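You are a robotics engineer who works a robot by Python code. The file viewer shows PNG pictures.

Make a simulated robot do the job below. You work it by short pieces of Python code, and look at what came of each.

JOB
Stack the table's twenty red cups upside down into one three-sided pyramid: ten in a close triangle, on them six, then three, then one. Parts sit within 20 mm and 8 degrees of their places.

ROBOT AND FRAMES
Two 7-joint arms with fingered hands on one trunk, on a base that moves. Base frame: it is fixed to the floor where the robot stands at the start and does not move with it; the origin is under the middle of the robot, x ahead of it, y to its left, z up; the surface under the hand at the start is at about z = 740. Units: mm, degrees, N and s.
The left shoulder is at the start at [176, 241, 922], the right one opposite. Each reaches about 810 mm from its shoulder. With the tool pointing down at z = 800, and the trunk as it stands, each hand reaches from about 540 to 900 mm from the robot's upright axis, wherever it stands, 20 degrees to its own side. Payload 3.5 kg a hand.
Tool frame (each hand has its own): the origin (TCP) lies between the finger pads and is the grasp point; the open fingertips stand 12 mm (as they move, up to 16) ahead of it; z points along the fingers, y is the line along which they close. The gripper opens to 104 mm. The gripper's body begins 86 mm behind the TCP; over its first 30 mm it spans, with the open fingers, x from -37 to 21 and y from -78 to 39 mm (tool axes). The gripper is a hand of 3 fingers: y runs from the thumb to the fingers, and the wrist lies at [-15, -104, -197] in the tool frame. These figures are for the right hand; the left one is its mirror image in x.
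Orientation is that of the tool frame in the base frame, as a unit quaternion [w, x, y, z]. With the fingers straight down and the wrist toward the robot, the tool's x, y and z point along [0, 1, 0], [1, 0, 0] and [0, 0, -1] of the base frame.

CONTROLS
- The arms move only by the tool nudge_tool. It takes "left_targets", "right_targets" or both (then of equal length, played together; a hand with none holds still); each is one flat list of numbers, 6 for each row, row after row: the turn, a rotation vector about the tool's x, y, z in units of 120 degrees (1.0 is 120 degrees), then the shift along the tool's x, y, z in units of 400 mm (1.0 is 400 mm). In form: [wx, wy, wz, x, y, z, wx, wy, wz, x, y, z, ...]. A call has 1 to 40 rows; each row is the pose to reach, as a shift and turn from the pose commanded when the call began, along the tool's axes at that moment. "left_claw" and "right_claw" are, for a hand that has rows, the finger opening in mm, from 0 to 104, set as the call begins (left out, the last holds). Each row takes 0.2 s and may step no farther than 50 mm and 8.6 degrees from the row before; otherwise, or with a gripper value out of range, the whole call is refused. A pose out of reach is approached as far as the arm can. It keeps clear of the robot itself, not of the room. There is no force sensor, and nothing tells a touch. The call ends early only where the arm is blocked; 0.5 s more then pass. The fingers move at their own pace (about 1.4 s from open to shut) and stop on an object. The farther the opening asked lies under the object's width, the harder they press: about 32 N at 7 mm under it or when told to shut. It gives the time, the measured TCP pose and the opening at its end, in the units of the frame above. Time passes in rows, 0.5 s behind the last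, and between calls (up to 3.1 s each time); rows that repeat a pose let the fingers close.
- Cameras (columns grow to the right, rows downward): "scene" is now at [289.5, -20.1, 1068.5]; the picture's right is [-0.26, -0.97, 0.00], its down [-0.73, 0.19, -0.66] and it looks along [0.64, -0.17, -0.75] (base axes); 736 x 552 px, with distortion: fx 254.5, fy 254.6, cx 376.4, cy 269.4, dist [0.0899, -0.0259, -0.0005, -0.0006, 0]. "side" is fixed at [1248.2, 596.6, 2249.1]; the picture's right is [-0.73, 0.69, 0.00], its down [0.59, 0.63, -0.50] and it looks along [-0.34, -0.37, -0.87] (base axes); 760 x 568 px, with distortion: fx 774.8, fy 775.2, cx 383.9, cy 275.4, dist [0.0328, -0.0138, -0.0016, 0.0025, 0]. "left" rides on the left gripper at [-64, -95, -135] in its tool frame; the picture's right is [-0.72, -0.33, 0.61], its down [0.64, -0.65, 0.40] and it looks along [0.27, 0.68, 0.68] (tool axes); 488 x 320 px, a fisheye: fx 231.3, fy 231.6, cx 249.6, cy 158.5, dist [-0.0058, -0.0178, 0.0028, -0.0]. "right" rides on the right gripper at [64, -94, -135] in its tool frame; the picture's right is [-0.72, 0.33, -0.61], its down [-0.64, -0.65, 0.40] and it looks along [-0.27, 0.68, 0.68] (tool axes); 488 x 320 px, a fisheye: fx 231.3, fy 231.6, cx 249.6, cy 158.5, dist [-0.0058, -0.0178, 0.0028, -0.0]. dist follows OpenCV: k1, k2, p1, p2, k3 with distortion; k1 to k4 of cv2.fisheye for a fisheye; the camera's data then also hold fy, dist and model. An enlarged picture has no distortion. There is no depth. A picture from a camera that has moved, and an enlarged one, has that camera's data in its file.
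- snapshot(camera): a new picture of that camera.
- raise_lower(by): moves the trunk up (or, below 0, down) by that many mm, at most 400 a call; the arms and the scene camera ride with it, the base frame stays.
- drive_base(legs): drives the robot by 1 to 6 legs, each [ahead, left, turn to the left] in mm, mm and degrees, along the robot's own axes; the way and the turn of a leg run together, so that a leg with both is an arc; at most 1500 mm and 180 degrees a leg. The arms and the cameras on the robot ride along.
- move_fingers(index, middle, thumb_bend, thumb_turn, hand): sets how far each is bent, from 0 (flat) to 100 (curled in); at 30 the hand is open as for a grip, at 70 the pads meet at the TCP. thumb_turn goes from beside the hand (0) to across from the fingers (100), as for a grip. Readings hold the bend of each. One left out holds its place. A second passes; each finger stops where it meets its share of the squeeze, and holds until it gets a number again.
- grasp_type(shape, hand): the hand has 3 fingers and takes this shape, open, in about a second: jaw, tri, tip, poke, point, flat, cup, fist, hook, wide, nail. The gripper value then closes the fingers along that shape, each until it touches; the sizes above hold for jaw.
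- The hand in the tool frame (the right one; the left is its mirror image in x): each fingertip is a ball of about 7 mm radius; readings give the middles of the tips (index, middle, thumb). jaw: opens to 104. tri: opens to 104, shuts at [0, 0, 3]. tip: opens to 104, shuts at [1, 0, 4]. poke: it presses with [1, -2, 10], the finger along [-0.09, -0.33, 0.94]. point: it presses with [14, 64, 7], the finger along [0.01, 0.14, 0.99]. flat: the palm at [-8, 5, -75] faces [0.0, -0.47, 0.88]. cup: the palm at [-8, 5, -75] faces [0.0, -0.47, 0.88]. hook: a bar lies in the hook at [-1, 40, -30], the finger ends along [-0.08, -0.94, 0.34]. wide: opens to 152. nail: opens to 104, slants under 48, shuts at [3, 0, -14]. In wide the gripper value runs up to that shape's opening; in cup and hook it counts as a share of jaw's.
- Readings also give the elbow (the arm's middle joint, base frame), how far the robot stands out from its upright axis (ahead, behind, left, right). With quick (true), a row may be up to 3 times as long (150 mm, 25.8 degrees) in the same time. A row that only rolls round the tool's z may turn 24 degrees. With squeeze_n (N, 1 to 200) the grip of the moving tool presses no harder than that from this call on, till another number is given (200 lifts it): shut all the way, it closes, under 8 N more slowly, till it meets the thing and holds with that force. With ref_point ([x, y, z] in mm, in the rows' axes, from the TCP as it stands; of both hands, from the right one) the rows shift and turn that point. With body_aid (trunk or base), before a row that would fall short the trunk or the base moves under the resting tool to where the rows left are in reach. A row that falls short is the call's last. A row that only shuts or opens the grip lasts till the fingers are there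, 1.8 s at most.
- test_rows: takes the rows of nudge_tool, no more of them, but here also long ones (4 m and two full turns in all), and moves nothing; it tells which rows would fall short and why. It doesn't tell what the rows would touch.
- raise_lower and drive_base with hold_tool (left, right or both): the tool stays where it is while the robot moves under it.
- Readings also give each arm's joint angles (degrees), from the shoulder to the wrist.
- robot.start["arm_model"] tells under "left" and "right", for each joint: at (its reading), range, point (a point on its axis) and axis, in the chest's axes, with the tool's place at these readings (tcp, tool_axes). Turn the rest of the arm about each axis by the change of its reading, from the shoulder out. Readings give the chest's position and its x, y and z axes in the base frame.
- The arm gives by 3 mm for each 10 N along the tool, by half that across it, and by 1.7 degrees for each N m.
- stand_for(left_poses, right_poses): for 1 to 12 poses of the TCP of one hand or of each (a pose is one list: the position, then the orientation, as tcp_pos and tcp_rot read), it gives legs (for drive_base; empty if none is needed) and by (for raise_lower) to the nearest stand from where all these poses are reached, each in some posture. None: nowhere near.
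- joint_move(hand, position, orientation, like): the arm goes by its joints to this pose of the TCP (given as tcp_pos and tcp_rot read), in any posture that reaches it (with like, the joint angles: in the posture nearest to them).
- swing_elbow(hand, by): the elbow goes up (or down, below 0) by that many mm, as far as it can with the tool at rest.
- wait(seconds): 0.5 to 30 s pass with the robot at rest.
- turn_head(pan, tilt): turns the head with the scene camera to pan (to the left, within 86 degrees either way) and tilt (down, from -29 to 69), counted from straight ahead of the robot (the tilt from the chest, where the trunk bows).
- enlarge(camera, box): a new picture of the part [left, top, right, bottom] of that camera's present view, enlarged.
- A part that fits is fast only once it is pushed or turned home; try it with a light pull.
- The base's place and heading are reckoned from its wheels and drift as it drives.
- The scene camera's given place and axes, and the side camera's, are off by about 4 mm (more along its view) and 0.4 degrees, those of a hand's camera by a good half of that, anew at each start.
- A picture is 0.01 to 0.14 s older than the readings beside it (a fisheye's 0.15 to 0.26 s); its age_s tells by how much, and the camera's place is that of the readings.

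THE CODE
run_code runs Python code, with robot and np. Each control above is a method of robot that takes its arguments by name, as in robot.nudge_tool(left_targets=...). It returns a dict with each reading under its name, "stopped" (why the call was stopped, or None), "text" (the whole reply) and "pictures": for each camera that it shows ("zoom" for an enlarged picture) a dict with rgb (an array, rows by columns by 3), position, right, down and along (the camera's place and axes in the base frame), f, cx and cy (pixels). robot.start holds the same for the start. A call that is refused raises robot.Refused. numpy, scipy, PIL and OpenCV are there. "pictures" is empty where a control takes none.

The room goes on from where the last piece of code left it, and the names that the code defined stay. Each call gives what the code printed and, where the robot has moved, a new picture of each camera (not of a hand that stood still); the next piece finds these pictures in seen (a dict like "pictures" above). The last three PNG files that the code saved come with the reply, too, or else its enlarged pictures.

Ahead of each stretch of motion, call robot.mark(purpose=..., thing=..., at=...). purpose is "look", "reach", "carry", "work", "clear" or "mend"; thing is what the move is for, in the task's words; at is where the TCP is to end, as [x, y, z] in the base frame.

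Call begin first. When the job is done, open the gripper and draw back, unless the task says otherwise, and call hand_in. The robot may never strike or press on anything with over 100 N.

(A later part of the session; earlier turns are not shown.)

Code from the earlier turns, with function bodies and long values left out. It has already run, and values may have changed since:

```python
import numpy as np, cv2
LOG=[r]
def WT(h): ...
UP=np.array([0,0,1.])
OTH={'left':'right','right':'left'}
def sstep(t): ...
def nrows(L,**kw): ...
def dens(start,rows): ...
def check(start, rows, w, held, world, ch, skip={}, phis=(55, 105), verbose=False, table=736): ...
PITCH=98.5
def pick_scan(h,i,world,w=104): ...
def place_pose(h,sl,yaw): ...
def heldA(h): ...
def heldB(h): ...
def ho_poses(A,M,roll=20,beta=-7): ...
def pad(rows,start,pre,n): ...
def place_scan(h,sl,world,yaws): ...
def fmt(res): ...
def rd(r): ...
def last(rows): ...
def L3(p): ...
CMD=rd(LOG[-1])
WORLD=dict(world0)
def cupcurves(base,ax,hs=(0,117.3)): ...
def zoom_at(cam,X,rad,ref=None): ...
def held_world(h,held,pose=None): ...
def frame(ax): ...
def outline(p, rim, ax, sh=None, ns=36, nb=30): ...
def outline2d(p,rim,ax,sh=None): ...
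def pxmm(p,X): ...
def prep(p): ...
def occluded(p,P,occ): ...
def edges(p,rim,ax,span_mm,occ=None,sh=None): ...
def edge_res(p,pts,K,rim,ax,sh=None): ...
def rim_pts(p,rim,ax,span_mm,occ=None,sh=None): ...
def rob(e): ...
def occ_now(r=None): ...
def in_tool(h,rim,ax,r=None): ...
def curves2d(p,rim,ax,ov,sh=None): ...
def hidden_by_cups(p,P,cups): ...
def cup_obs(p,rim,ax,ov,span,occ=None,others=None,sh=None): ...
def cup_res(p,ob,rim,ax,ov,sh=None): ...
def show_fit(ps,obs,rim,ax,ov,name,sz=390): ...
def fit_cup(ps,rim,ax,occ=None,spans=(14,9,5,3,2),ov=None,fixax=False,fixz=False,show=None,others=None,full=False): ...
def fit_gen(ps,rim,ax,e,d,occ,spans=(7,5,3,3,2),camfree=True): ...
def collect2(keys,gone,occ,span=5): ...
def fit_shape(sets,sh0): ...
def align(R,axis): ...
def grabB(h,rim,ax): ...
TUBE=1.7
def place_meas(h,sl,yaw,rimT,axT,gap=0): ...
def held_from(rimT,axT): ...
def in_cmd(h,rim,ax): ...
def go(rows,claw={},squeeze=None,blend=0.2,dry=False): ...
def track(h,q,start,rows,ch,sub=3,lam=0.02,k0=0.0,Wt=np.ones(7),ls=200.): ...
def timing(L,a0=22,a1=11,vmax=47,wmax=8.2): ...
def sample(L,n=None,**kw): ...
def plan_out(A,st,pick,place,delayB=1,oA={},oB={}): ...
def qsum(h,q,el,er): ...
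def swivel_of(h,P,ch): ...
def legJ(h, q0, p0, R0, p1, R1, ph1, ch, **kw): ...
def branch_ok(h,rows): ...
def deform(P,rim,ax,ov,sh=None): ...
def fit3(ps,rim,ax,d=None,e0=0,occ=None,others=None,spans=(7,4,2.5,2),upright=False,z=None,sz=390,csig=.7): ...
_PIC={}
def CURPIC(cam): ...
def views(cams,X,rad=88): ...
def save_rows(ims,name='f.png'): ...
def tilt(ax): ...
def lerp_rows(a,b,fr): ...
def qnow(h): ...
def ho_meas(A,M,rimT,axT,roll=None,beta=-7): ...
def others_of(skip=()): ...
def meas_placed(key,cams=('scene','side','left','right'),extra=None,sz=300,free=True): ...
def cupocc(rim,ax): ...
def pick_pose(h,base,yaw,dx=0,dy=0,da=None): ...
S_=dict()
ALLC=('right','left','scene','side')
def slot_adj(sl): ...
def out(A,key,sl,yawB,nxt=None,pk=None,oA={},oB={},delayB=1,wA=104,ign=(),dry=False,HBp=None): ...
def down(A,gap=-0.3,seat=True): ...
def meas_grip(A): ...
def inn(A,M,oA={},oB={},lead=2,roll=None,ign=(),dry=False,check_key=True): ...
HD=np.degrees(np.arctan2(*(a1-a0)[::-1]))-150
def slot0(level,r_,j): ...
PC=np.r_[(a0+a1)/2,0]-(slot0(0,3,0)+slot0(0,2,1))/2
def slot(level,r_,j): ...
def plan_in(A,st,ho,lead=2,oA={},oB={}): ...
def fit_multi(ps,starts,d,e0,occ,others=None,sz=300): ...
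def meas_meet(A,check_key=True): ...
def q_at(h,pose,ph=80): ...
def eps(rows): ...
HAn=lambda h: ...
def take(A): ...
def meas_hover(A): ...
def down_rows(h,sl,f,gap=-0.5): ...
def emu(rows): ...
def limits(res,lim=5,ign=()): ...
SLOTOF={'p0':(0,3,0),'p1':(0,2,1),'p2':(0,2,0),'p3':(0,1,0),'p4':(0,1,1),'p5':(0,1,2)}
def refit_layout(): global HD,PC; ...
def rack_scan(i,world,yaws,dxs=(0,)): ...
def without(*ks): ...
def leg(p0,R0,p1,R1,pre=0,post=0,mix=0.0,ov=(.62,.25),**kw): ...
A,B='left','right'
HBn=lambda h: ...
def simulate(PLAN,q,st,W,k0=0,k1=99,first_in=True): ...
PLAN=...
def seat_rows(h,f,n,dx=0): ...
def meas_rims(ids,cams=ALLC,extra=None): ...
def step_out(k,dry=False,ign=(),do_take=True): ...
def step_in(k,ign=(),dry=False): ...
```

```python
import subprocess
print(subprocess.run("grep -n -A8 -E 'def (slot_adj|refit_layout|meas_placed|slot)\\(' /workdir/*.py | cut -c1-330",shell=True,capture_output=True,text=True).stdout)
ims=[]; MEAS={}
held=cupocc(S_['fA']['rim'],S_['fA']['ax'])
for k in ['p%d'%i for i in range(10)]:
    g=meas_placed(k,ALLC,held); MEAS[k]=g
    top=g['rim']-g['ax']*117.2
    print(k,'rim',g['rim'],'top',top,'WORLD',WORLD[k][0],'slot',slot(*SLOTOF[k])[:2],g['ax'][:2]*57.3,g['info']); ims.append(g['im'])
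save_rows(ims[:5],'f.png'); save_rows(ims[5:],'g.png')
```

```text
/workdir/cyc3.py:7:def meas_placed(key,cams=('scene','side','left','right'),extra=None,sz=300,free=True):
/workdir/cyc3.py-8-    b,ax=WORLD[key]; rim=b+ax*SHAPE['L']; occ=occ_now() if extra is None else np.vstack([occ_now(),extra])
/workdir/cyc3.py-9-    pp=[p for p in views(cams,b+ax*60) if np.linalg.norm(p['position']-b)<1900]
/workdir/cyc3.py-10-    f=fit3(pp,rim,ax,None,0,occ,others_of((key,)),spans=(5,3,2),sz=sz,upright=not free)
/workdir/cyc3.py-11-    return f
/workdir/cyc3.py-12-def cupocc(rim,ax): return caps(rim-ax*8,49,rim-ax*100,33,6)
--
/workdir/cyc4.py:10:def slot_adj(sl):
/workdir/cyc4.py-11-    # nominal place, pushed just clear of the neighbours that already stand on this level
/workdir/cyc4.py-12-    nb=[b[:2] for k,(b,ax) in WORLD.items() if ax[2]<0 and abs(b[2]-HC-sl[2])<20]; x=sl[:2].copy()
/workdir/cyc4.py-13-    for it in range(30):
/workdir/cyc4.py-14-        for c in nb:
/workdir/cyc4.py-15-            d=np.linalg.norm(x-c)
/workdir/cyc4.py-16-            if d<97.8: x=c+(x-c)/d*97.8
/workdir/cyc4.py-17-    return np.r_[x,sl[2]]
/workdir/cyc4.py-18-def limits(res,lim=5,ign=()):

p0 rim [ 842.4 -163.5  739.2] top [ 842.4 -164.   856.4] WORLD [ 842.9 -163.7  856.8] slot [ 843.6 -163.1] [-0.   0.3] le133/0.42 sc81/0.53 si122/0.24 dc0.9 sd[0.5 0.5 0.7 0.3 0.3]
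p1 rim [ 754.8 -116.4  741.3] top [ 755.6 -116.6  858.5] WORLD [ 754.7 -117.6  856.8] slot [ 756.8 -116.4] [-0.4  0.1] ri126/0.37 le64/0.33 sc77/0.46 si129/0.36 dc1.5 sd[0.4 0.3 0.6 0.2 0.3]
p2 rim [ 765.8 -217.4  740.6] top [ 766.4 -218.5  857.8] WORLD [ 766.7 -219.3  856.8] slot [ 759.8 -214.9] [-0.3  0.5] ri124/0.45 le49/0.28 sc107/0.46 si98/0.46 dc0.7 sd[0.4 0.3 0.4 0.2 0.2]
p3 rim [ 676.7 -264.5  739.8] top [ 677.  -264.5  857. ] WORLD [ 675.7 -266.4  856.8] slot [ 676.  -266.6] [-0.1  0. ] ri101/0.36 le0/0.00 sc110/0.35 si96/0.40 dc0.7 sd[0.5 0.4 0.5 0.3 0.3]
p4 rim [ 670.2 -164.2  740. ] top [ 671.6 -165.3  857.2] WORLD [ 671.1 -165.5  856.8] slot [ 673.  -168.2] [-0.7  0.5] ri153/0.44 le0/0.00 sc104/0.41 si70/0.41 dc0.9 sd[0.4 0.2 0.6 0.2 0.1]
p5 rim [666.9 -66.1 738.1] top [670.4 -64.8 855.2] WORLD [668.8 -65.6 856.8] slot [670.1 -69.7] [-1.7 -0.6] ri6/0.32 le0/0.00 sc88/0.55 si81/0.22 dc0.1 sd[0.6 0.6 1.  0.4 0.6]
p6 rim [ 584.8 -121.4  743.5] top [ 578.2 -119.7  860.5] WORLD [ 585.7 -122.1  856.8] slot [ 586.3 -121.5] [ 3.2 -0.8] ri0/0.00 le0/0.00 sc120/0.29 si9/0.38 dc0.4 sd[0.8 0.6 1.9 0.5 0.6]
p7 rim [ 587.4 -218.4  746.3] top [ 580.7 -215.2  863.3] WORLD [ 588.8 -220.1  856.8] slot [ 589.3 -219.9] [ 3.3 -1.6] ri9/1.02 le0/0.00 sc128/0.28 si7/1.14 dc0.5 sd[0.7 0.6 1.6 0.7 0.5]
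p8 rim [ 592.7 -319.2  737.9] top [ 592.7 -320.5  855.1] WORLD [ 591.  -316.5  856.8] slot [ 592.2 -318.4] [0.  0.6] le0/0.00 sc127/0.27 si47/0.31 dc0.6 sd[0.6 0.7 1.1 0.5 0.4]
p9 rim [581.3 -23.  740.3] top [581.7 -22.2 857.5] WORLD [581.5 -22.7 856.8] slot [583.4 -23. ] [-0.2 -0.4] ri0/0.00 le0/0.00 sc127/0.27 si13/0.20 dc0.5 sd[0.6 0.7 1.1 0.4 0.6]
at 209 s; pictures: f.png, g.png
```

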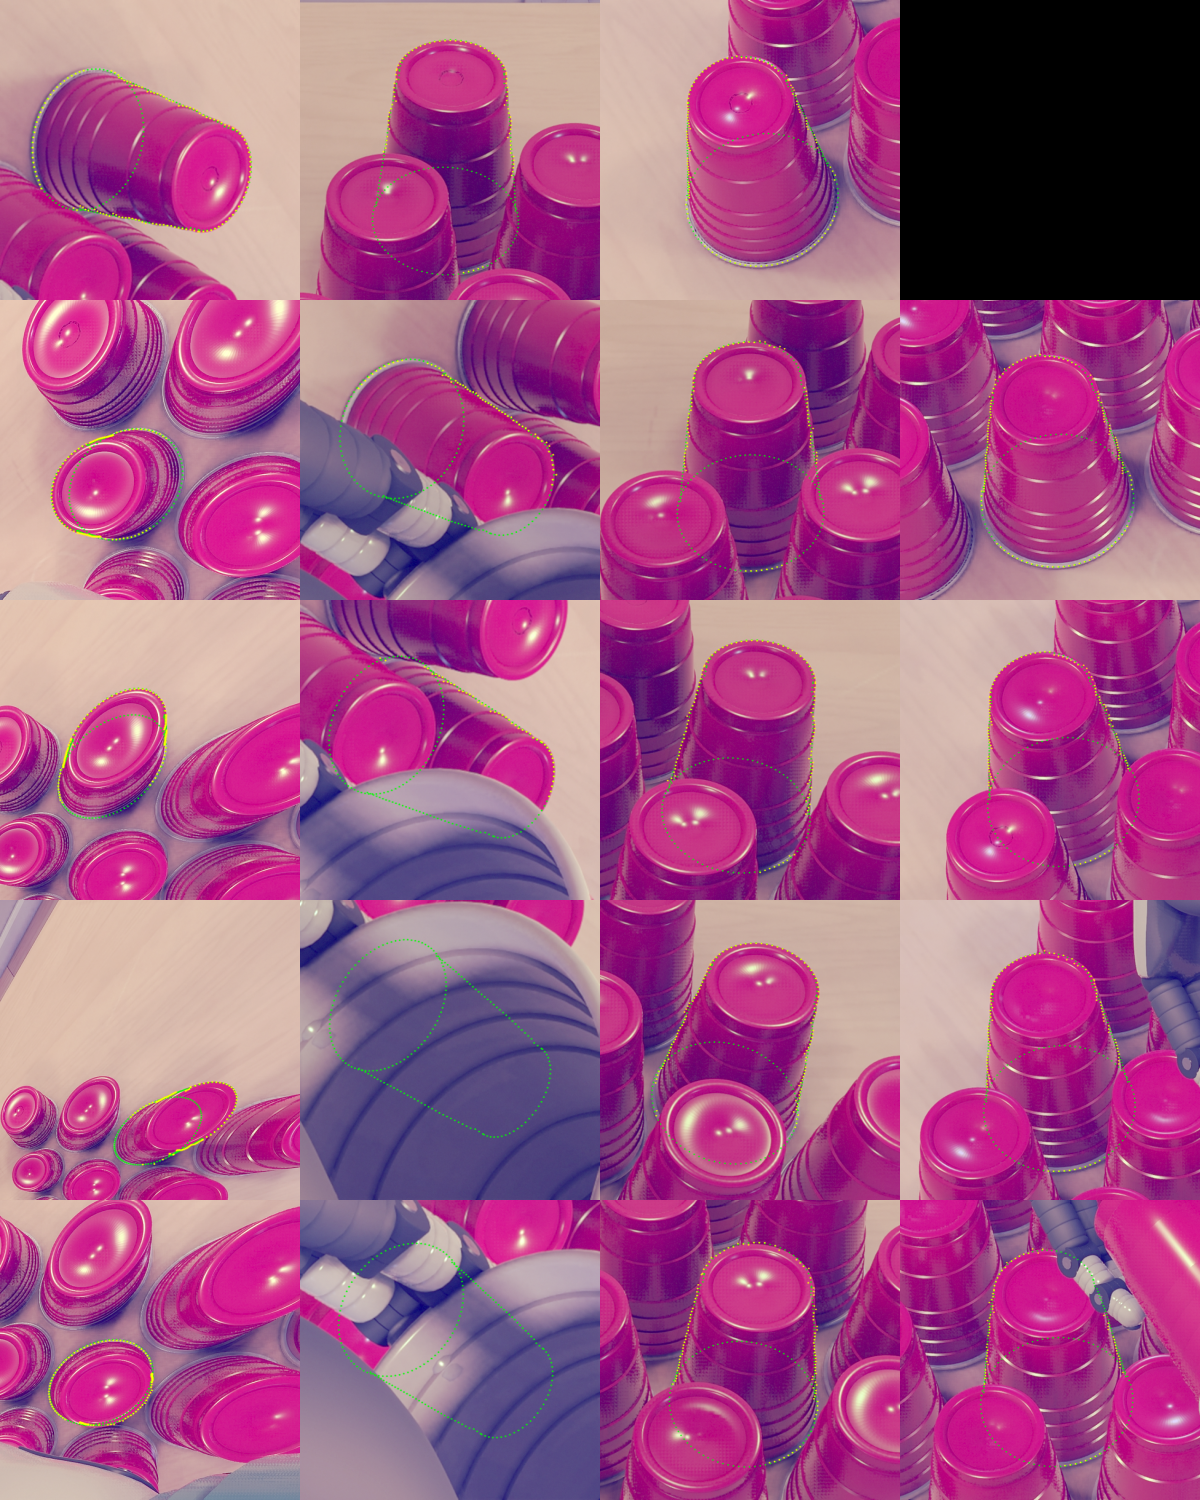

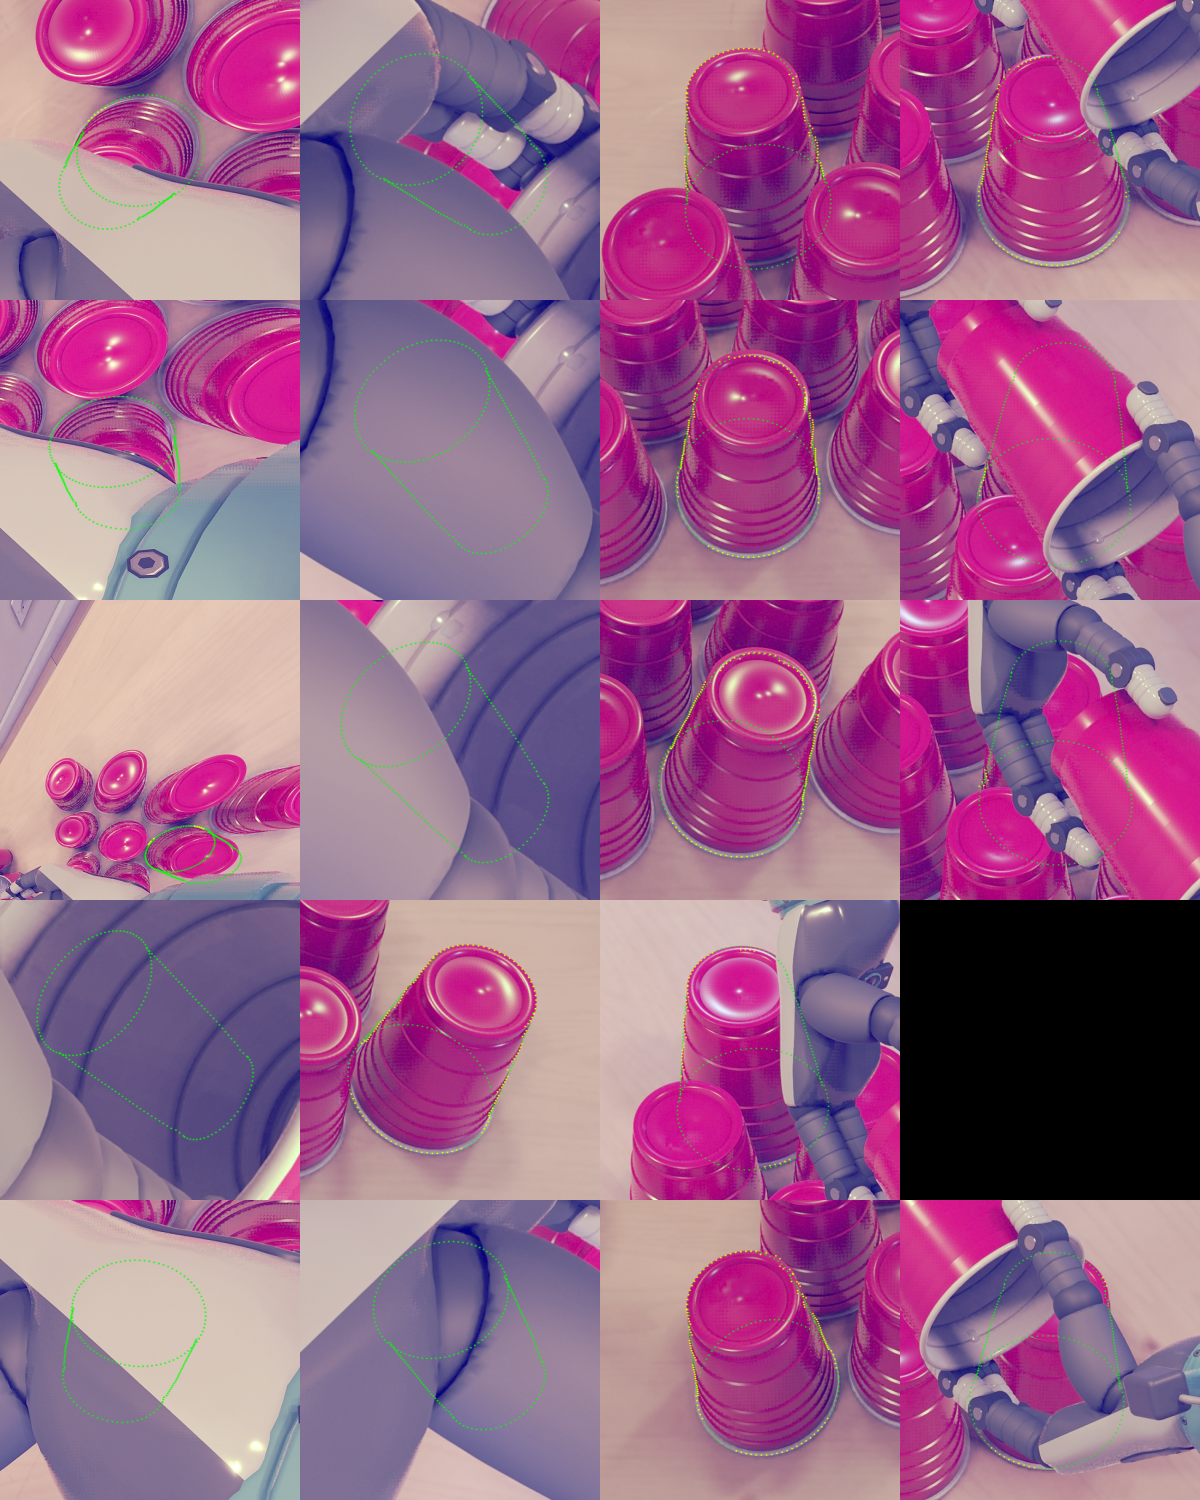

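```python
for k in ['p%d'%i for i in range(10)]:
    g=meas_placed(k,ALLC,held,free=False)
    print(k,g['rim'],WORLD[k][0],g['info'])
    if k not in('p6','p7','p5'):
        f=MEAS[k]; c=f['rim']-f['ax']*58
        WORLD[k]=(np.r_[c[:2],WORLD[k][0][2]],-UP)
print(PC,HD); print(refit_layout()); print(PC,HD,PITCH)
INV={v:k for k,v in SLOTOF.items()}
def supports(s):
    l,r,j=s; return [(l-1,r,j),(l-1,r,j+1),(l-1,r+1,j)]
for k in INV: print(k,INV[k],WORLD[INV[k]][0][:2]-slot(*k)[:2])
for c in PLAN[3:9]:
    s=c['slot']; P=np.array([WORLD[INV[t]][0][:2] for t in supports(s)])
    print(s,slot(*s),P.mean(0)-slot(*s)[:2],np.linalg.norm(P-slot(*s)[:2],axis=1))
```

```text
p0 [ 842.5 -163.6  739.4] [ 842.9 -163.7  856.8] le136/0.37 sc81/0.54 si122/0.34 dc0.8 sd[0.5 0.5 0.6]
p1 [ 755.  -116.4  741.9] [ 754.7 -117.6  856.8] ri127/0.33 le62/0.37 sc75/0.36 si132/0.44 dc1.5 sd[0.4 0.4 0.6]
p2 [ 766.2 -218.   741. ] [ 766.7 -219.3  856.8] ri124/0.39 le46/0.43 sc105/0.32 si99/0.48 dc0.8 sd[0.4 0.4 0.6]
p3 [ 676.8 -264.5  739.9] [ 675.7 -266.4  856.8] ri102/0.36 le0/0.00 sc111/0.37 si96/0.42 dc0.7 sd[0.5 0.5 0.8]
p4 [ 671.2 -165.   739.5] [ 671.1 -165.5  856.8] ri135/0.53 le0/0.00 sc103/0.38 si68/0.51 dc0.7 sd[0.2 0.3 0.3]
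p5 [668.  -65.4 739.5] [668.8 -65.6 856.8] ri5/0.54 le0/0.00 sc95/0.73 si84/0.31 dc0.3 sd[0.5 0.5 0.9]
p6 [ 584.7 -121.2  741.2] [ 585.7 -122.1  856.8] ri0/0.00 le0/0.00 sc127/0.27 si10/0.17 dc0.3 sd[0.7 0.6 1.2]
p7 [ 586.8 -218.6  745.3] [ 588.8 -220.1  856.8] ri11/0.18 le0/0.00 sc119/0.16 si11/1.12 dc0.2 sd[0.6 0.5 1.1]
p8 [ 592.4 -319.7  738.7] [ 591.  -316.5  856.8] le0/0.00 sc127/0.39 si48/0.39 dc0.3 sd[0.5 0.7 0.9]
p9 [581.3 -22.7 741.1] [581.5 -22.7 856.8] ri0/0.00 le0/0.00 sc128/0.34 si13/0.25 dc0.7 sd[0.6 0.6 0.9]
[ 673.  -168.2    0. ] 1.7118638401165096
layout [ 672.9 -167.8    0. ] 1.99 {'p0': 2.1, 'p1': 1.5, 'p2': 7.4, 'p3': 1.8, 'p4': 3.6, 'p5': 3.8, 'p6': 0.6, 'p7': 0.6, 'p8': 1.4, 'p9': 1.1}
None
[ 672.9 -167.8    0. ] 1.9866562629562603 98.5
(0, 3, 0) p0 [-1.  -1.9]
(0, 2, 1) p1 [-1.2 -0.9]
(0, 2, 0) p2 [ 6.3 -3.9]
(0, 1, 0) p3 [0.5 1.7]
(0, 1, 1) p4 [-2.  3.]
(0, 1, 2) p5 [-0.6  3.7]
(0, 0, 2) p6 [-0.2 -0.6]
(0, 0, 1) p7 [-0.6 -0.2]
(0, 0, 0) p8 [-0.  -1.4]
(0, 0, 3) p9 [-1.   0.5]
(1, 0, 0) [ 619.5 -268.2  856.8] [-0.  0.] [58.2 57.  57.5]
(1, 1, 0) [ 703.  -216.   856.8] [1.6 0.3] [55.1 60.5 63.1]
(1, 2, 0) [ 786.6 -163.8  856.8] [ 1.3 -2.2] [57.8 56.8 55.9]
(1, 0, 1) [ 616.1 -169.7  856.8] [-0.9  0.8] [57.3 56.5 55. ]
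(1, 1, 1) [ 699.6 -117.6  856.8] [-1.3  1.9] [55.2 60.4 55.6]
(1, 0, 2) [612.6 -71.3 856.8] [-0.6  1.2] [57.5 57.8 56.5]
at 209 s; pictures: 878_zoom.png, 879_zoom.png, 880_zoom.png
```

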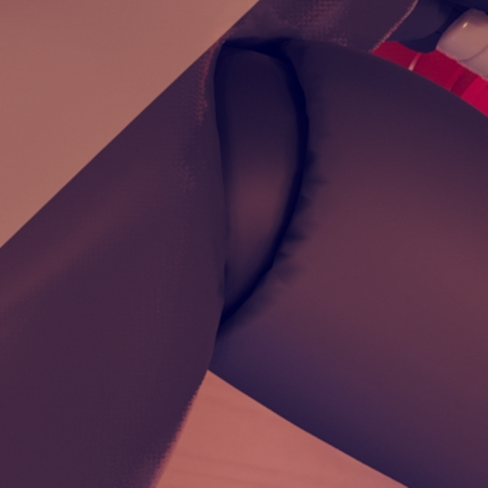

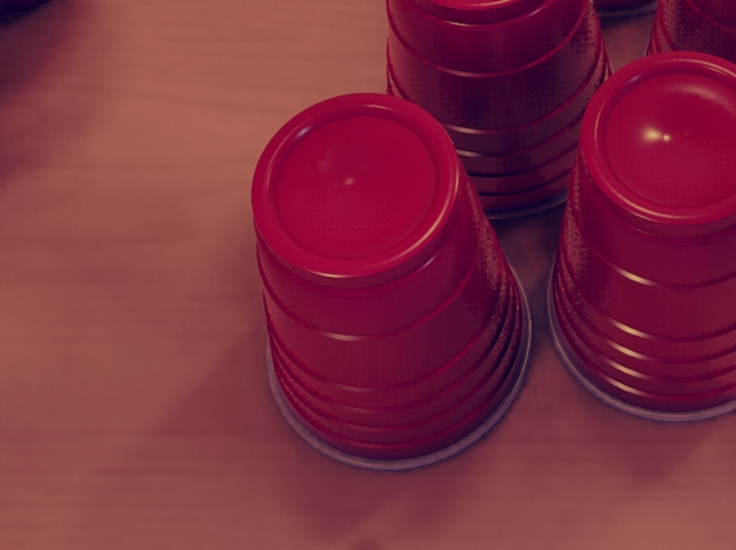

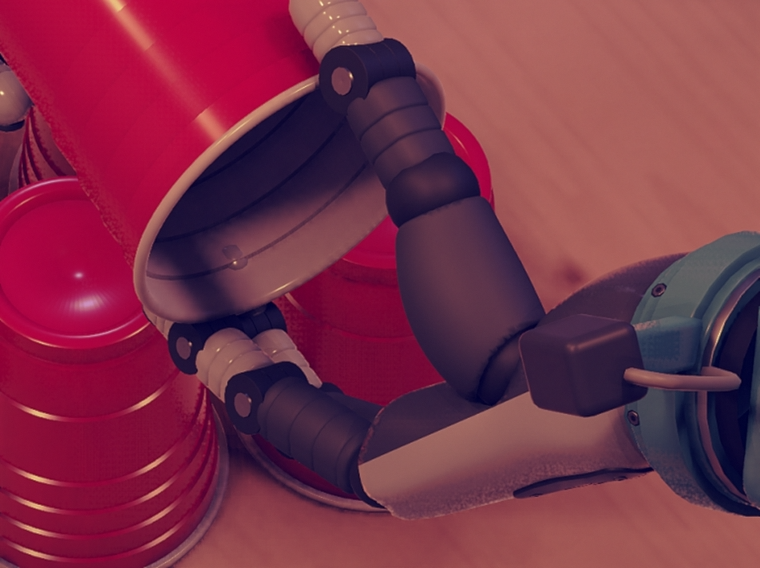

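```python
take(A)
rows=step_out(3,dry=True)
```

```text
t 210.7 None l dp[-0.9  0.1 -1. ] dw[-0.1  0.  -0.1] w88.9 phi85 | r dp[-1.  -0.4  0.6] dw[-0. -0.  0.] w59.0 phi83
took base [ -2.    0.2 -25.3] [-0.  -0.2] [[6.1, 36.0, 3.6], [-11.5, 36.6, 3.7], [-0.3, -38.2, 3.1]] sq[-8.9 -0.4  0.1] ri68/0.31 le94/0.47 sc104/0.48 si113/0.45 dc0.8 sd[0.4 0.5 0.5 0.3 0.3]
OUT 24 ljoint:33@16.5/488 lhand:21@24.0/8 rjoint:19@24.0/320 cupX:27@4.5
l q[104, 22, -115, 66, 64, -74, 102] m31 step4 q6max-55 elz1132 err0 | r q[100, 58, -80, 125, 78, -64, 28] m17 step11 q6max-43 elz1129 err0
at 211 s; pictures: scene, right, side, 886_zoom.png, 888_zoom.png, 890_zoom.png
```

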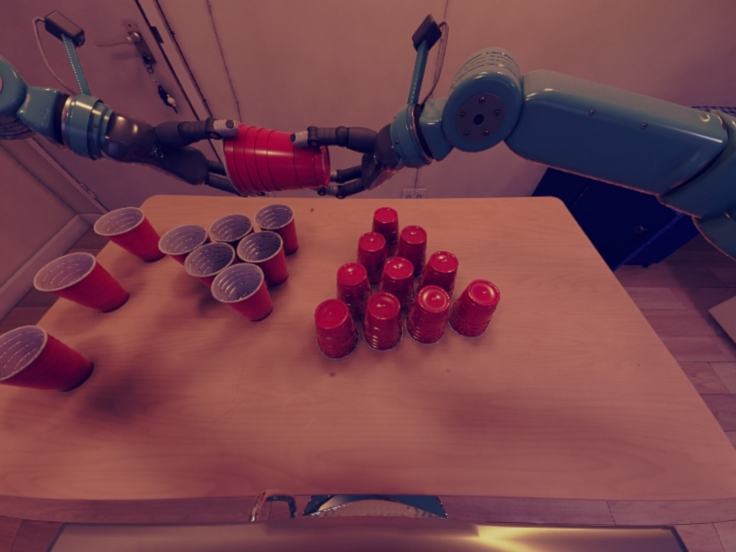

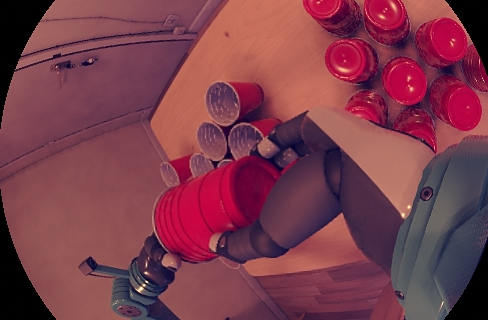

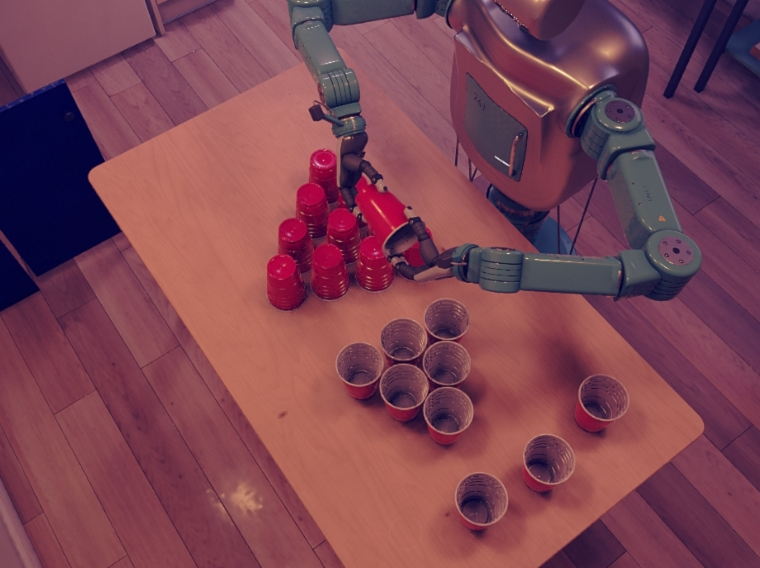

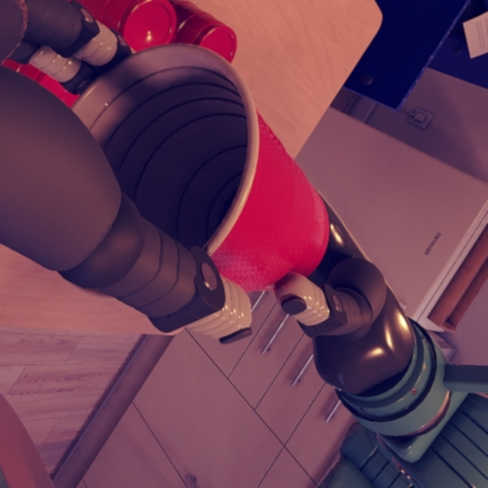

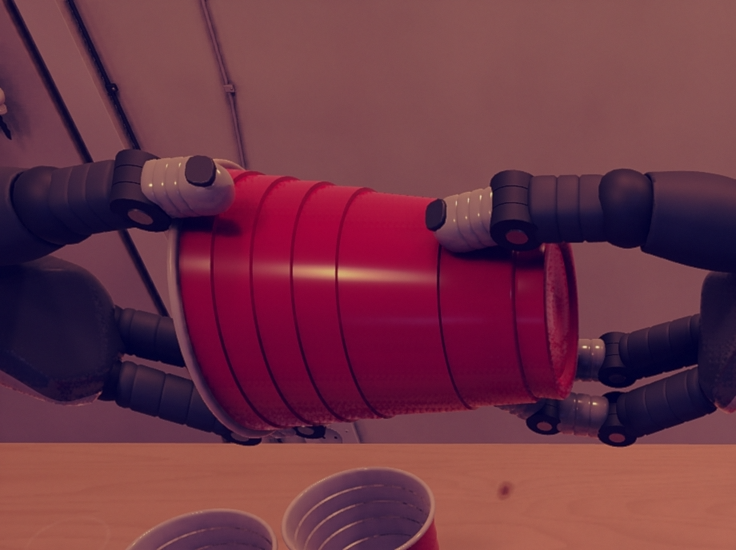

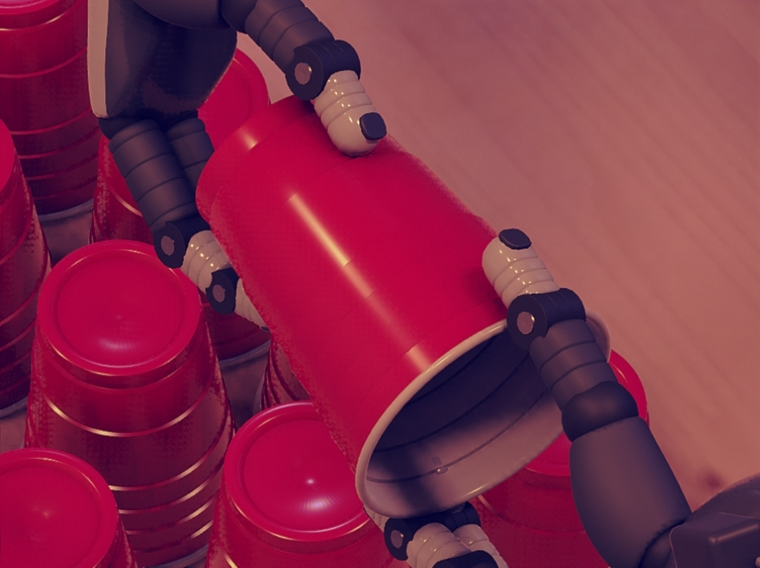

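```python
def rim_path(rows,h,H):
    o=[]
    for p,R in rows[h]:
        c=p+R@H[0]; a=R@H[1]; low=c[2]-47.5*np.sqrt(max(0,1-a[2]**2)); o.append((*c.round(0),round(low)))
    return np.array(o)
print(rim_path(rows,B,S_['HB']))
print(subprocess.run("grep -n -A42 -E 'def check\\(' /workdir/*.py | cut -c1-300 | tail -60",shell=True,capture_output=True,text=True).stdout)
```

```text
[[ 710.   64. 1085. 1038.]
 [ 710.   64. 1085. 1038.]
 [ 706.   61. 1083. 1036.]
 [ 697.   52. 1078. 1031.]
 [ 685.   39. 1071. 1024.]
 [ 674.   24. 1064. 1018.]
 [ 663.    7. 1056. 1012.]
 [ 654.  -10. 1049. 1006.]
 [ 645.  -29. 1041. 1000.]
 [ 638.  -48. 1034.  995.]
 [ 632.  -68. 1027.  991.]
 [ 627.  -88. 1020.  987.]
 [ 623. -109. 1014.  984.]
 [ 621. -130. 1008.  982.]
 [ 620. -151. 1002.  981.]
 [ 619. -172.  997.  980.]
 [ 620. -193.  992.  979.]
 [ 621. -213.  987.  979.]
 [ 623. -234.  982.  977.]
 [ 623. -257.  972.  972.]
 [ 619. -268.  937.  937.]
 [ 619. -268.  908.  908.]
 [ 619. -268.  890.  890.]
 [ 619. -268.  881.  881.]]
/workdir/plan2.py:51:def check(start,rows,w,held,world,ch,skip={},phis=(55,105),verbose=False,table=736):
/workdir/plan2.py-52-    # held[h]=(base,ax) in the tool frame or None
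/workdir/plan2.py-53-    DD={h:dens(start[h],rows[h]) for h in rows}; n=len(DD['left']); res={}
/workdir/plan2.py-54-    def upd(k,v,i,x=None):
/workdir/plan2.py-55-        if k not in res or v<res[k][0]: res[k]=(round(float(v),1),(i+1)/2,x)
/workdir/plan2.py-56-    for i in range(n):
/workdir/plan2.py-57-        HS={};AS={};CU={}
/workdir/plan2.py-58-        for h in DD:
/workdir/plan2.py-59-            p,R=DD[h][i]; HS[h]=world_spheres(h,w[h],p,R); AS[h],Q,d=arm_spheres(h,p,R,ch,phis); c=h[0]
/workdir/plan2.py-60-            Qa,_,_,_=ik_all(h,p,R,ch,np.arange(50,125,10.)); upd(c+'joint',margin(h,Qa).max() if d<581 else -1,i,round(d))
/workdir/plan2.py-61-            v,k=world_clear(HS[h],world,skip.get(h,())); upd(c+'hand',v,i,k)
/workdir/plan2.py-62-            v,k=world_clear(AS[h],world); upd(c+'arm',v,i,k)
/workdir/plan2.py-63-            if held.get(h) is not None:
/workdir/plan2.py-64-                CU[h]=(p+R@held[h][0],R@held[h][1]); cp=cup_pts(*CU[h]); cp=cp[cp[:,2]>-1e9]
/workdir/plan2.py-65-                z0=start[h][0]; z1=rows[h][-1][0]
/workdir/plan2.py-66-                if min(np.linalg.norm(p-z0),np.linalg.norm(p-z1))>held[h][2]:
/workdir/plan2.py-67-                    v,k=world_clear(cp,world,skip.get(h,())); upd(c+'cup',v,i,k)
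/workdir/plan2.py-68-        upd('LR',ss_clear(np.vstack([HS['left'],AS['left']]),np.vstack([HS['right'],AS['right']])),i)
/workdir/plan2.py-69-        for h in CU:
/workdir/plan2.py-70-            o=OTH[h]; v=cup_dist(np.vstack([HS[o],AS[o]]),*CU[h]).min()
/workdir/plan2.py-71-            if (DD[o][i][0]-DD[h][i][0])@DD[h][i][1][:,2]>135 or np.linalg.norm(DD[o][i][0]-DD[h][i][0])>135: upd('cupX',v,i)
/workdir/plan2.py-72-    return res
at 211 s; pictures: none, as the robot has not moved
```

```python
step_out(3,do_take=False)
```

```text
OUT 24 ljoint:33@16.5/488 lhand:21@24.0/8 rjoint:19@24.0/320 cupX:27@4.5
l q[104, 22, -115, 66, 64, -74, 102] m31 step4 q6max-55 elz1132 err0 | r q[100, 58, -80, 125, 78, -64, 28] m17 step11 q6max-43 elz1129 err0
t 220.7 None l dp[ 1.7 -0.7 -1. ] dw[-0.2 -0.1 -0.2] w96.7 phi110 | r dp[-0.   0.2 -0. ] dw[ 0.   0.2 -0.2] w57.4 phi85
hover [ 0.6  2.8 22.7] [0.6 0. ] inhand [-0.1  1.9 92.9] sq[-6.5 -0.1  0.1] ri71/0.19 sc99/0.19 si92/0.19 dc0.7 sd[0.4 0.5 0.7 0.4 0.4]
pick [  0.2  -0.5 -10.8] [  0.2   0.1 117.3] [0.1 0.5] le103/0.36 sc82/0.37 si47/0.27 dc0.5 sd[0.5 0.4 0.6 0.3 0.3]
at 223 s; pictures: scene, right, left, side, f.png
```

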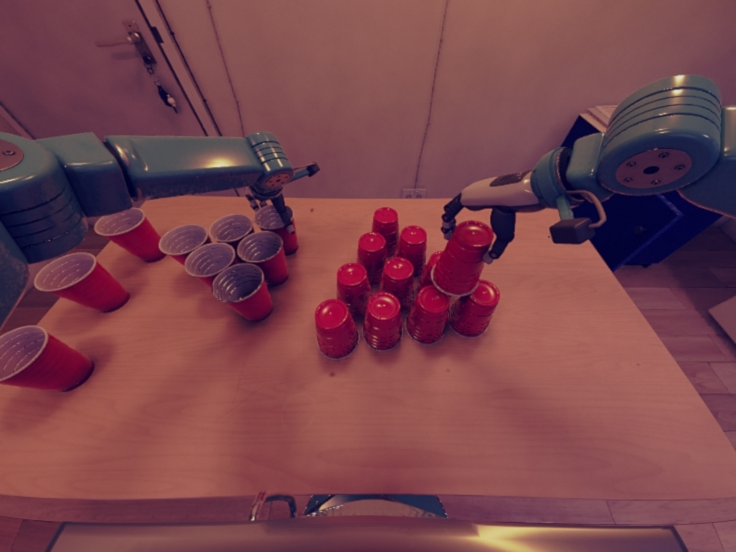

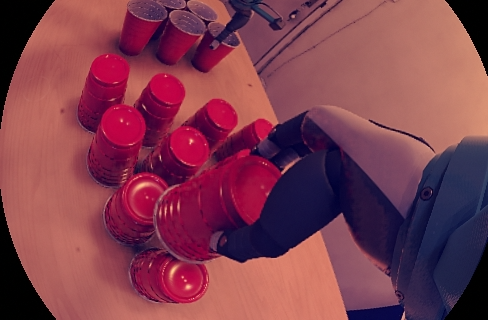

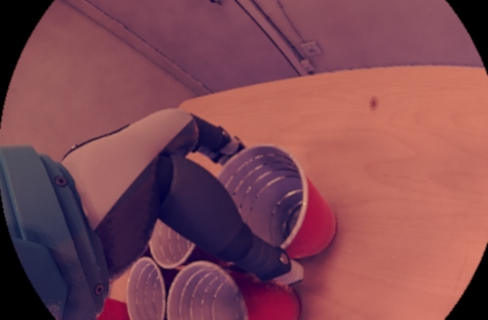

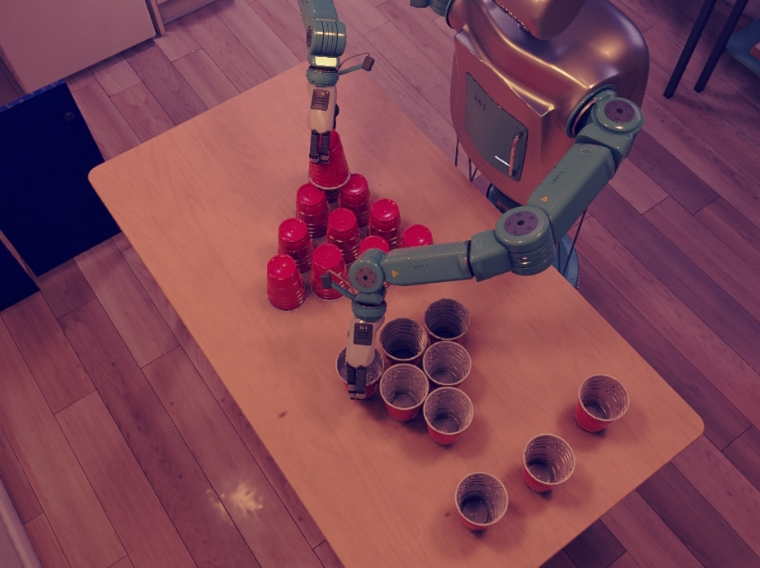

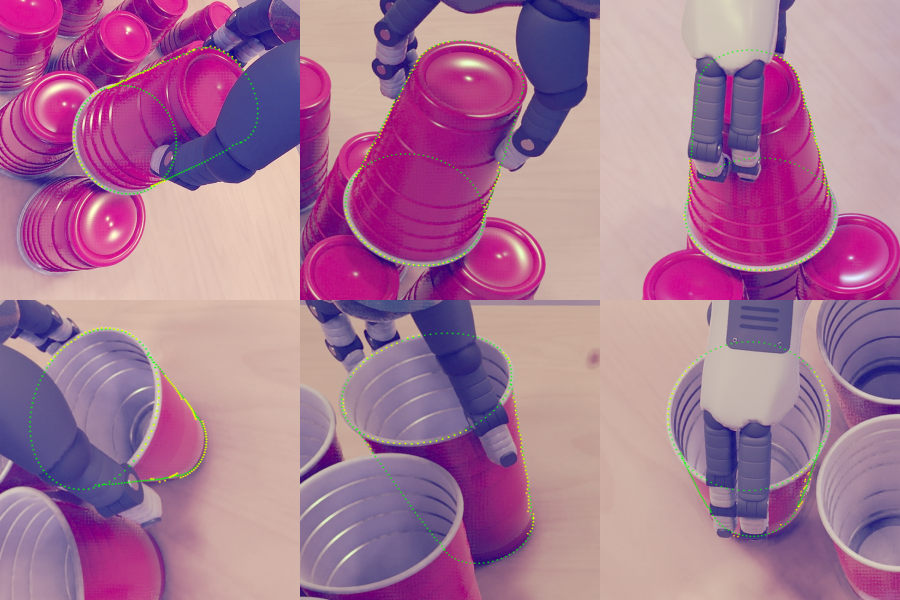

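```python
_PIC.clear(); meas_hover(A)
down(A,gap=0.0)
def meas_set(A):
    B=OTH[A]; f0=S_['fB']; sl=S_['sl']; key=S_['key']
    f=fit3(views(ALLC,sl+[0,0,57]),sl+[0,0,TUBE],-UP,CMD[B][1][:,1],-5,occ_now(),others_of((key,)),spans=(5,3,2),sz=300)
    print('set',f['rim']-sl,f['ax'][:2]*57.3,'inhand',in_cmd(B,f['rim'],f['ax'])[0],f['info']); save_rows([f['im']],'g.png'); return f
f=meas_set(A); print(TUBE)
rows=step_in(3,dry=True)
```

```text
hover [ 1.2  2.4 22.2] [ 0.8 -0.1] inhand [-0.8  2.1 93.4] sq[-6.7 -0.1 -0. ] ri70/0.26 sc98/0.27 si91/0.17 dc0.6 sd[0.5 0.5 0.8 0.4 0.4]
pick [  0.2  -0.5 -10.8] [  0.2   0.1 117.3] [0.1 0.5] le106/0.36 sc80/0.31 si46/0.26 dc0.5 sd[0.5 0.4 0.6 0.3 0.3]
t 229.9 None l dp[ 0.5 -0.4  0.1] dw[-0.  -0.1 -0.1] w87.6 phi110 | r dp[-0.7  0.5  0.5] dw[-0.1 -0.2 -0.1] w57.1 phi85
grip [ 1.4  0.1 -9.9] [0.2 0.6] [[-6.1, 55.4, 3.9], [10.7, 44.7, 3.7], [-0.4, -51.2, 2.8]] sq[-4.5 -0.5 -0.2] le102/0.23 sc78/0.30 si47/0.26 dc0.7 sd[0.5 0.5 0.7 0.3 0.4]
set [-1.9 -1.3  2. ] [-0.5 -0.1] inhand [-0.8 -0.1 93.1] sq[-6.4 -0.4  0.2] ri75/0.24 sc97/0.23 si96/0.23 dc0.8 sd[0.4 0.5 0.7 0.4 0.4]
1.7
IN 21 ljoint:32@9.0/499 lhand:21@0.5/8 rjoint:20@1.0/322 cupX:33@18.0 lcup:10@3.0/8
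l q[99, 67, -79, 103, 129, -57, 106] m29 step6 q6max-57 elz1127 err0 | r q[102, 29, -82, 101, 94, -43, 151] m20 step12 q6max-43 elz1121 err0
at 230 s; pictures: scene, right, left, side, f.png, g.png
```

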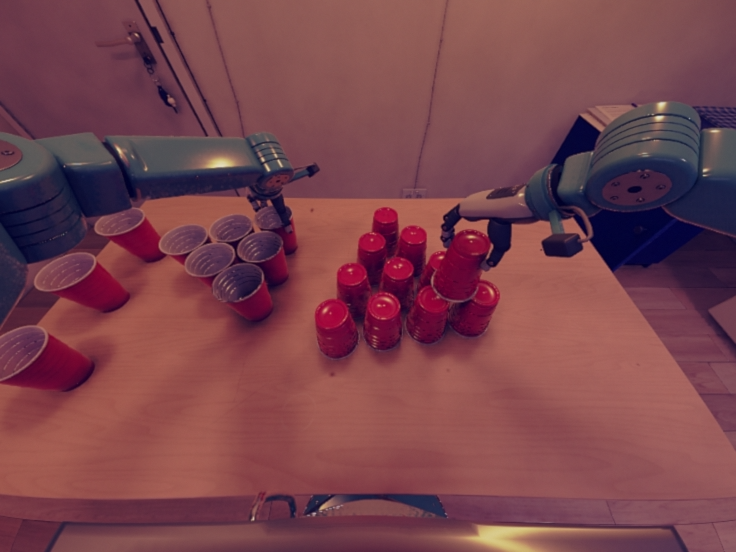

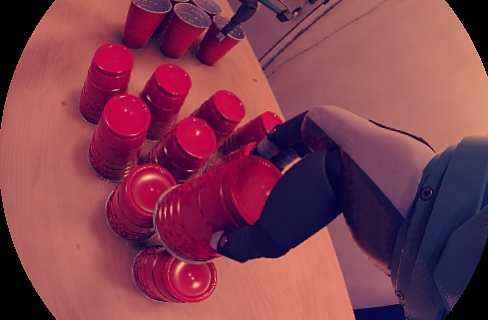

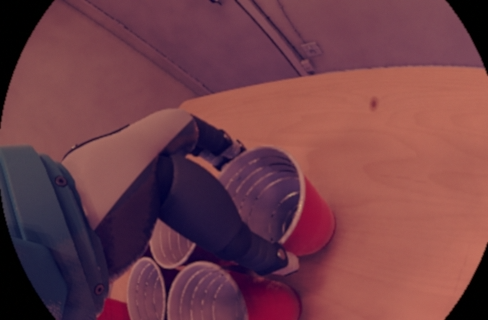

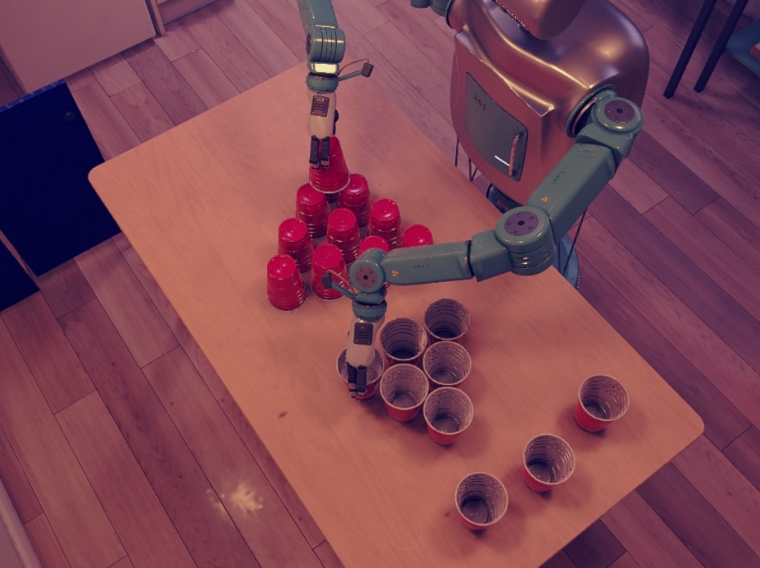

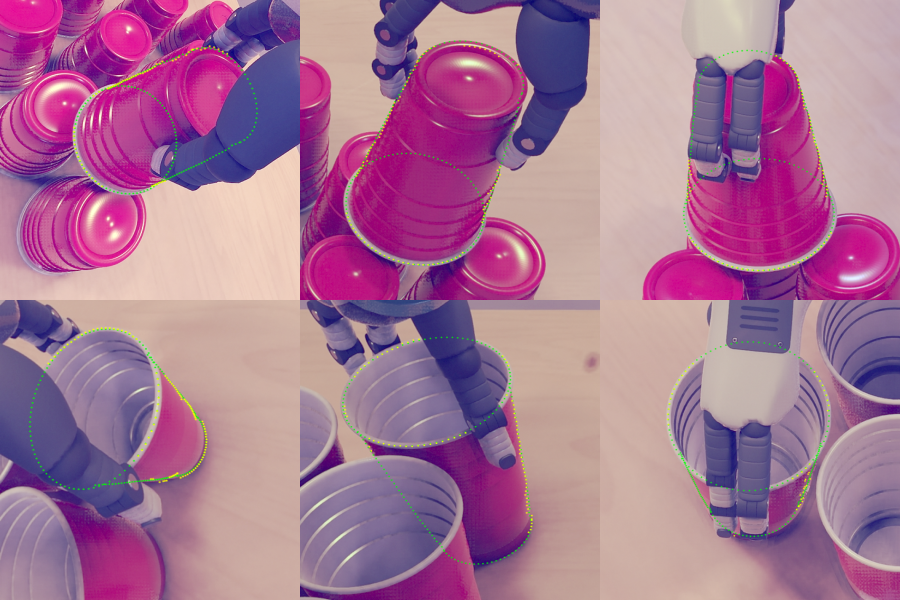

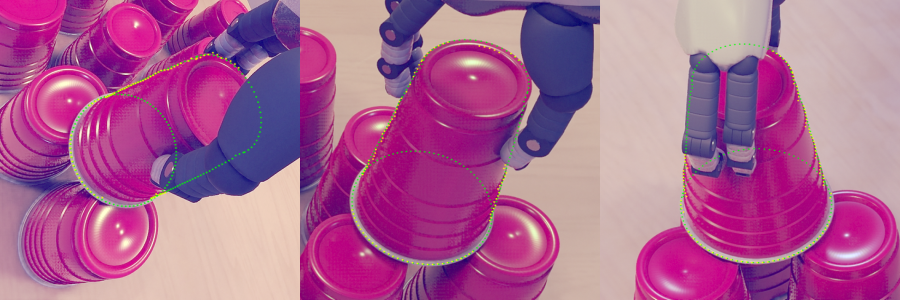

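```python
c=CMD[A][0]+CMD[A][1]@[0,50,-8]
import inspect
print(subprocess.run("grep -n -A12 -E 'def (zoom_at|views)\\(' /workdir/*.py | cut -c1-260 | tail -40",shell=True,capture_output=True,text=True).stdout)
for L in LOG[-22:]: print(L['t'],L['left_width'],L['left_fingertips'])
robot.enlarge(camera='side',box=[325,345,400,410]); robot.enlarge(camera='left',box=[170,100,280,190]); robot.enlarge(camera='scene',box=[240,180,310,240])
```

```text
/workdir/fit3.py:44:def views(cams,X,rad=88):
/workdir/fit3.py-45-    out=[]
/workdir/fit3.py-46-    for c in cams:
/workdir/fit3.py-47-        p=fix(dict(CURPIC(c),cam=c)); v=X-p['position']; H,W=p['rgb'].shape[:2]
/workdir/fit3.py-48-        if v@p['along']/np.linalg.norm(v)<.45: continue
/workdir/fit3.py-49-        u=proj(p,X)[0]
/workdir/fit3.py-50-        if not(12<u[0]<W-12 and 12<u[1]<H-12): continue
/workdir/fit3.py-51-        out.append(zoom_at(c,X,rad))
/workdir/fit3.py-52-    return out
/workdir/fit3.py-53-def save_rows(ims,name='f.png'):
/workdir/fit3.py-54-    W=max(i.shape[1] for i in ims); Image.fromarray(np.vstack([np.pad(i,((0,0),(0,W-i.shape[1]),(0,0))) for i in ims])).save(name)
/workdir/fit3.py-55-def tilt(ax): return np.degrees(np.arccos(min(1,abs(ax[2]))))

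137.9 57.1 [[-5.4, 34.9, 3.8], [11.3, 35.0, 3.9], [-0.1, -36.9, 3.2]]
139.2 57.7 [[-5.4, 34.9, 3.8], [8.9, 34.7, 3.2], [-0.1, -36.9, 3.2]]
141.5 81.6 [[-6.0, 46.9, 3.9], [11.5, 46.9, 3.1], [0.1, -48.4, 3.5]]
144.4 95.3 [[-6.1, 58.2, 3.1], [10.4, 59.1, 3.4], [0.0, -59.0, 1.0]]
147.9 88.4 [[-6.3, 53.8, 3.9], [10.7, 46.8, 4.0], [-0.2, -52.8, 3.0]]
154.0 88.6 [[-6.1, 52.7, 4.7], [10.7, 46.1, 4.0], [-0.2, -51.2, 4.5]]
155.5 88.6 [[-6.1, 52.7, 4.7], [10.8, 45.8, 4.8], [-0.2, -51.2, 4.5]]
162.6 99.7 [[-5.9, 58.2, 3.2], [11.3, 58.9, 4.6], [0.1, -59.0, 2.0]]
163.8 99.7 [[-5.7, 59.1, 2.6], [11.3, 58.9, 4.6], [-0.1, -59.9, 0.8]]
165.1 87.7 [[-6.0, 54.5, 4.4], [10.3, 44.1, 4.4], [0.3, -59.0, 1.8]]
172.4 87.1 [[-5.9, 51.0, 4.8], [10.0, 43.0, 4.1], [0.3, -51.7, 2.9]]
173.8 85.7 [[-6.2, 49.8, 4.9], [11.2, 41.5, 3.7], [0.3, -51.7, 2.9]]
180.0 95.5 [[-5.9, 59.0, 1.3], [10.9, 58.7, 3.8], [-0.1, -60.3, 1.3]]
188.6 87.1 [[-6.7, 50.7, 4.1], [11.9, 47.6, 3.9], [0.1, -53.4, 3.2]]
194.2 85.6 [[-6.1, 48.9, 4.4], [10.4, 44.8, 3.3], [0.0, -50.6, 3.5]]
195.7 85.5 [[-6.1, 48.9, 4.4], [10.4, 44.8, 3.3], [-0.1, -52.7, 3.3]]
202.1 101.8 [[-5.7, 58.9, 2.1], [12.1, 59.0, 3.8], [0.3, -60.4, 1.7]]
203.6 90.9 [[-6.1, 53.9, 4.3], [11.6, 47.6, 3.8], [-0.2, -53.7, 3.9]]
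209.3 88.8 [[-6.4, 51.7, 3.8], [10.8, 45.8, 3.7], [0.1, -52.3, 4.0]]
210.7 88.9 [[-6.0, 51.0, 5.4], [11.1, 44.7, 3.7], [0.1, -52.3, 4.0]]
220.7 96.7 [[-5.6, 58.8, 2.3], [10.5, 58.8, 3.9], [0.1, -59.1, 1.7]]
229.9 87.6 [[-6.1, 55.4, 3.9], [10.7, 44.7, 3.7], [-0.4, -51.2, 2.8]]
at 230 s; pictures: 928_zoom.png, 929_zoom.png, 930_zoom.png
```

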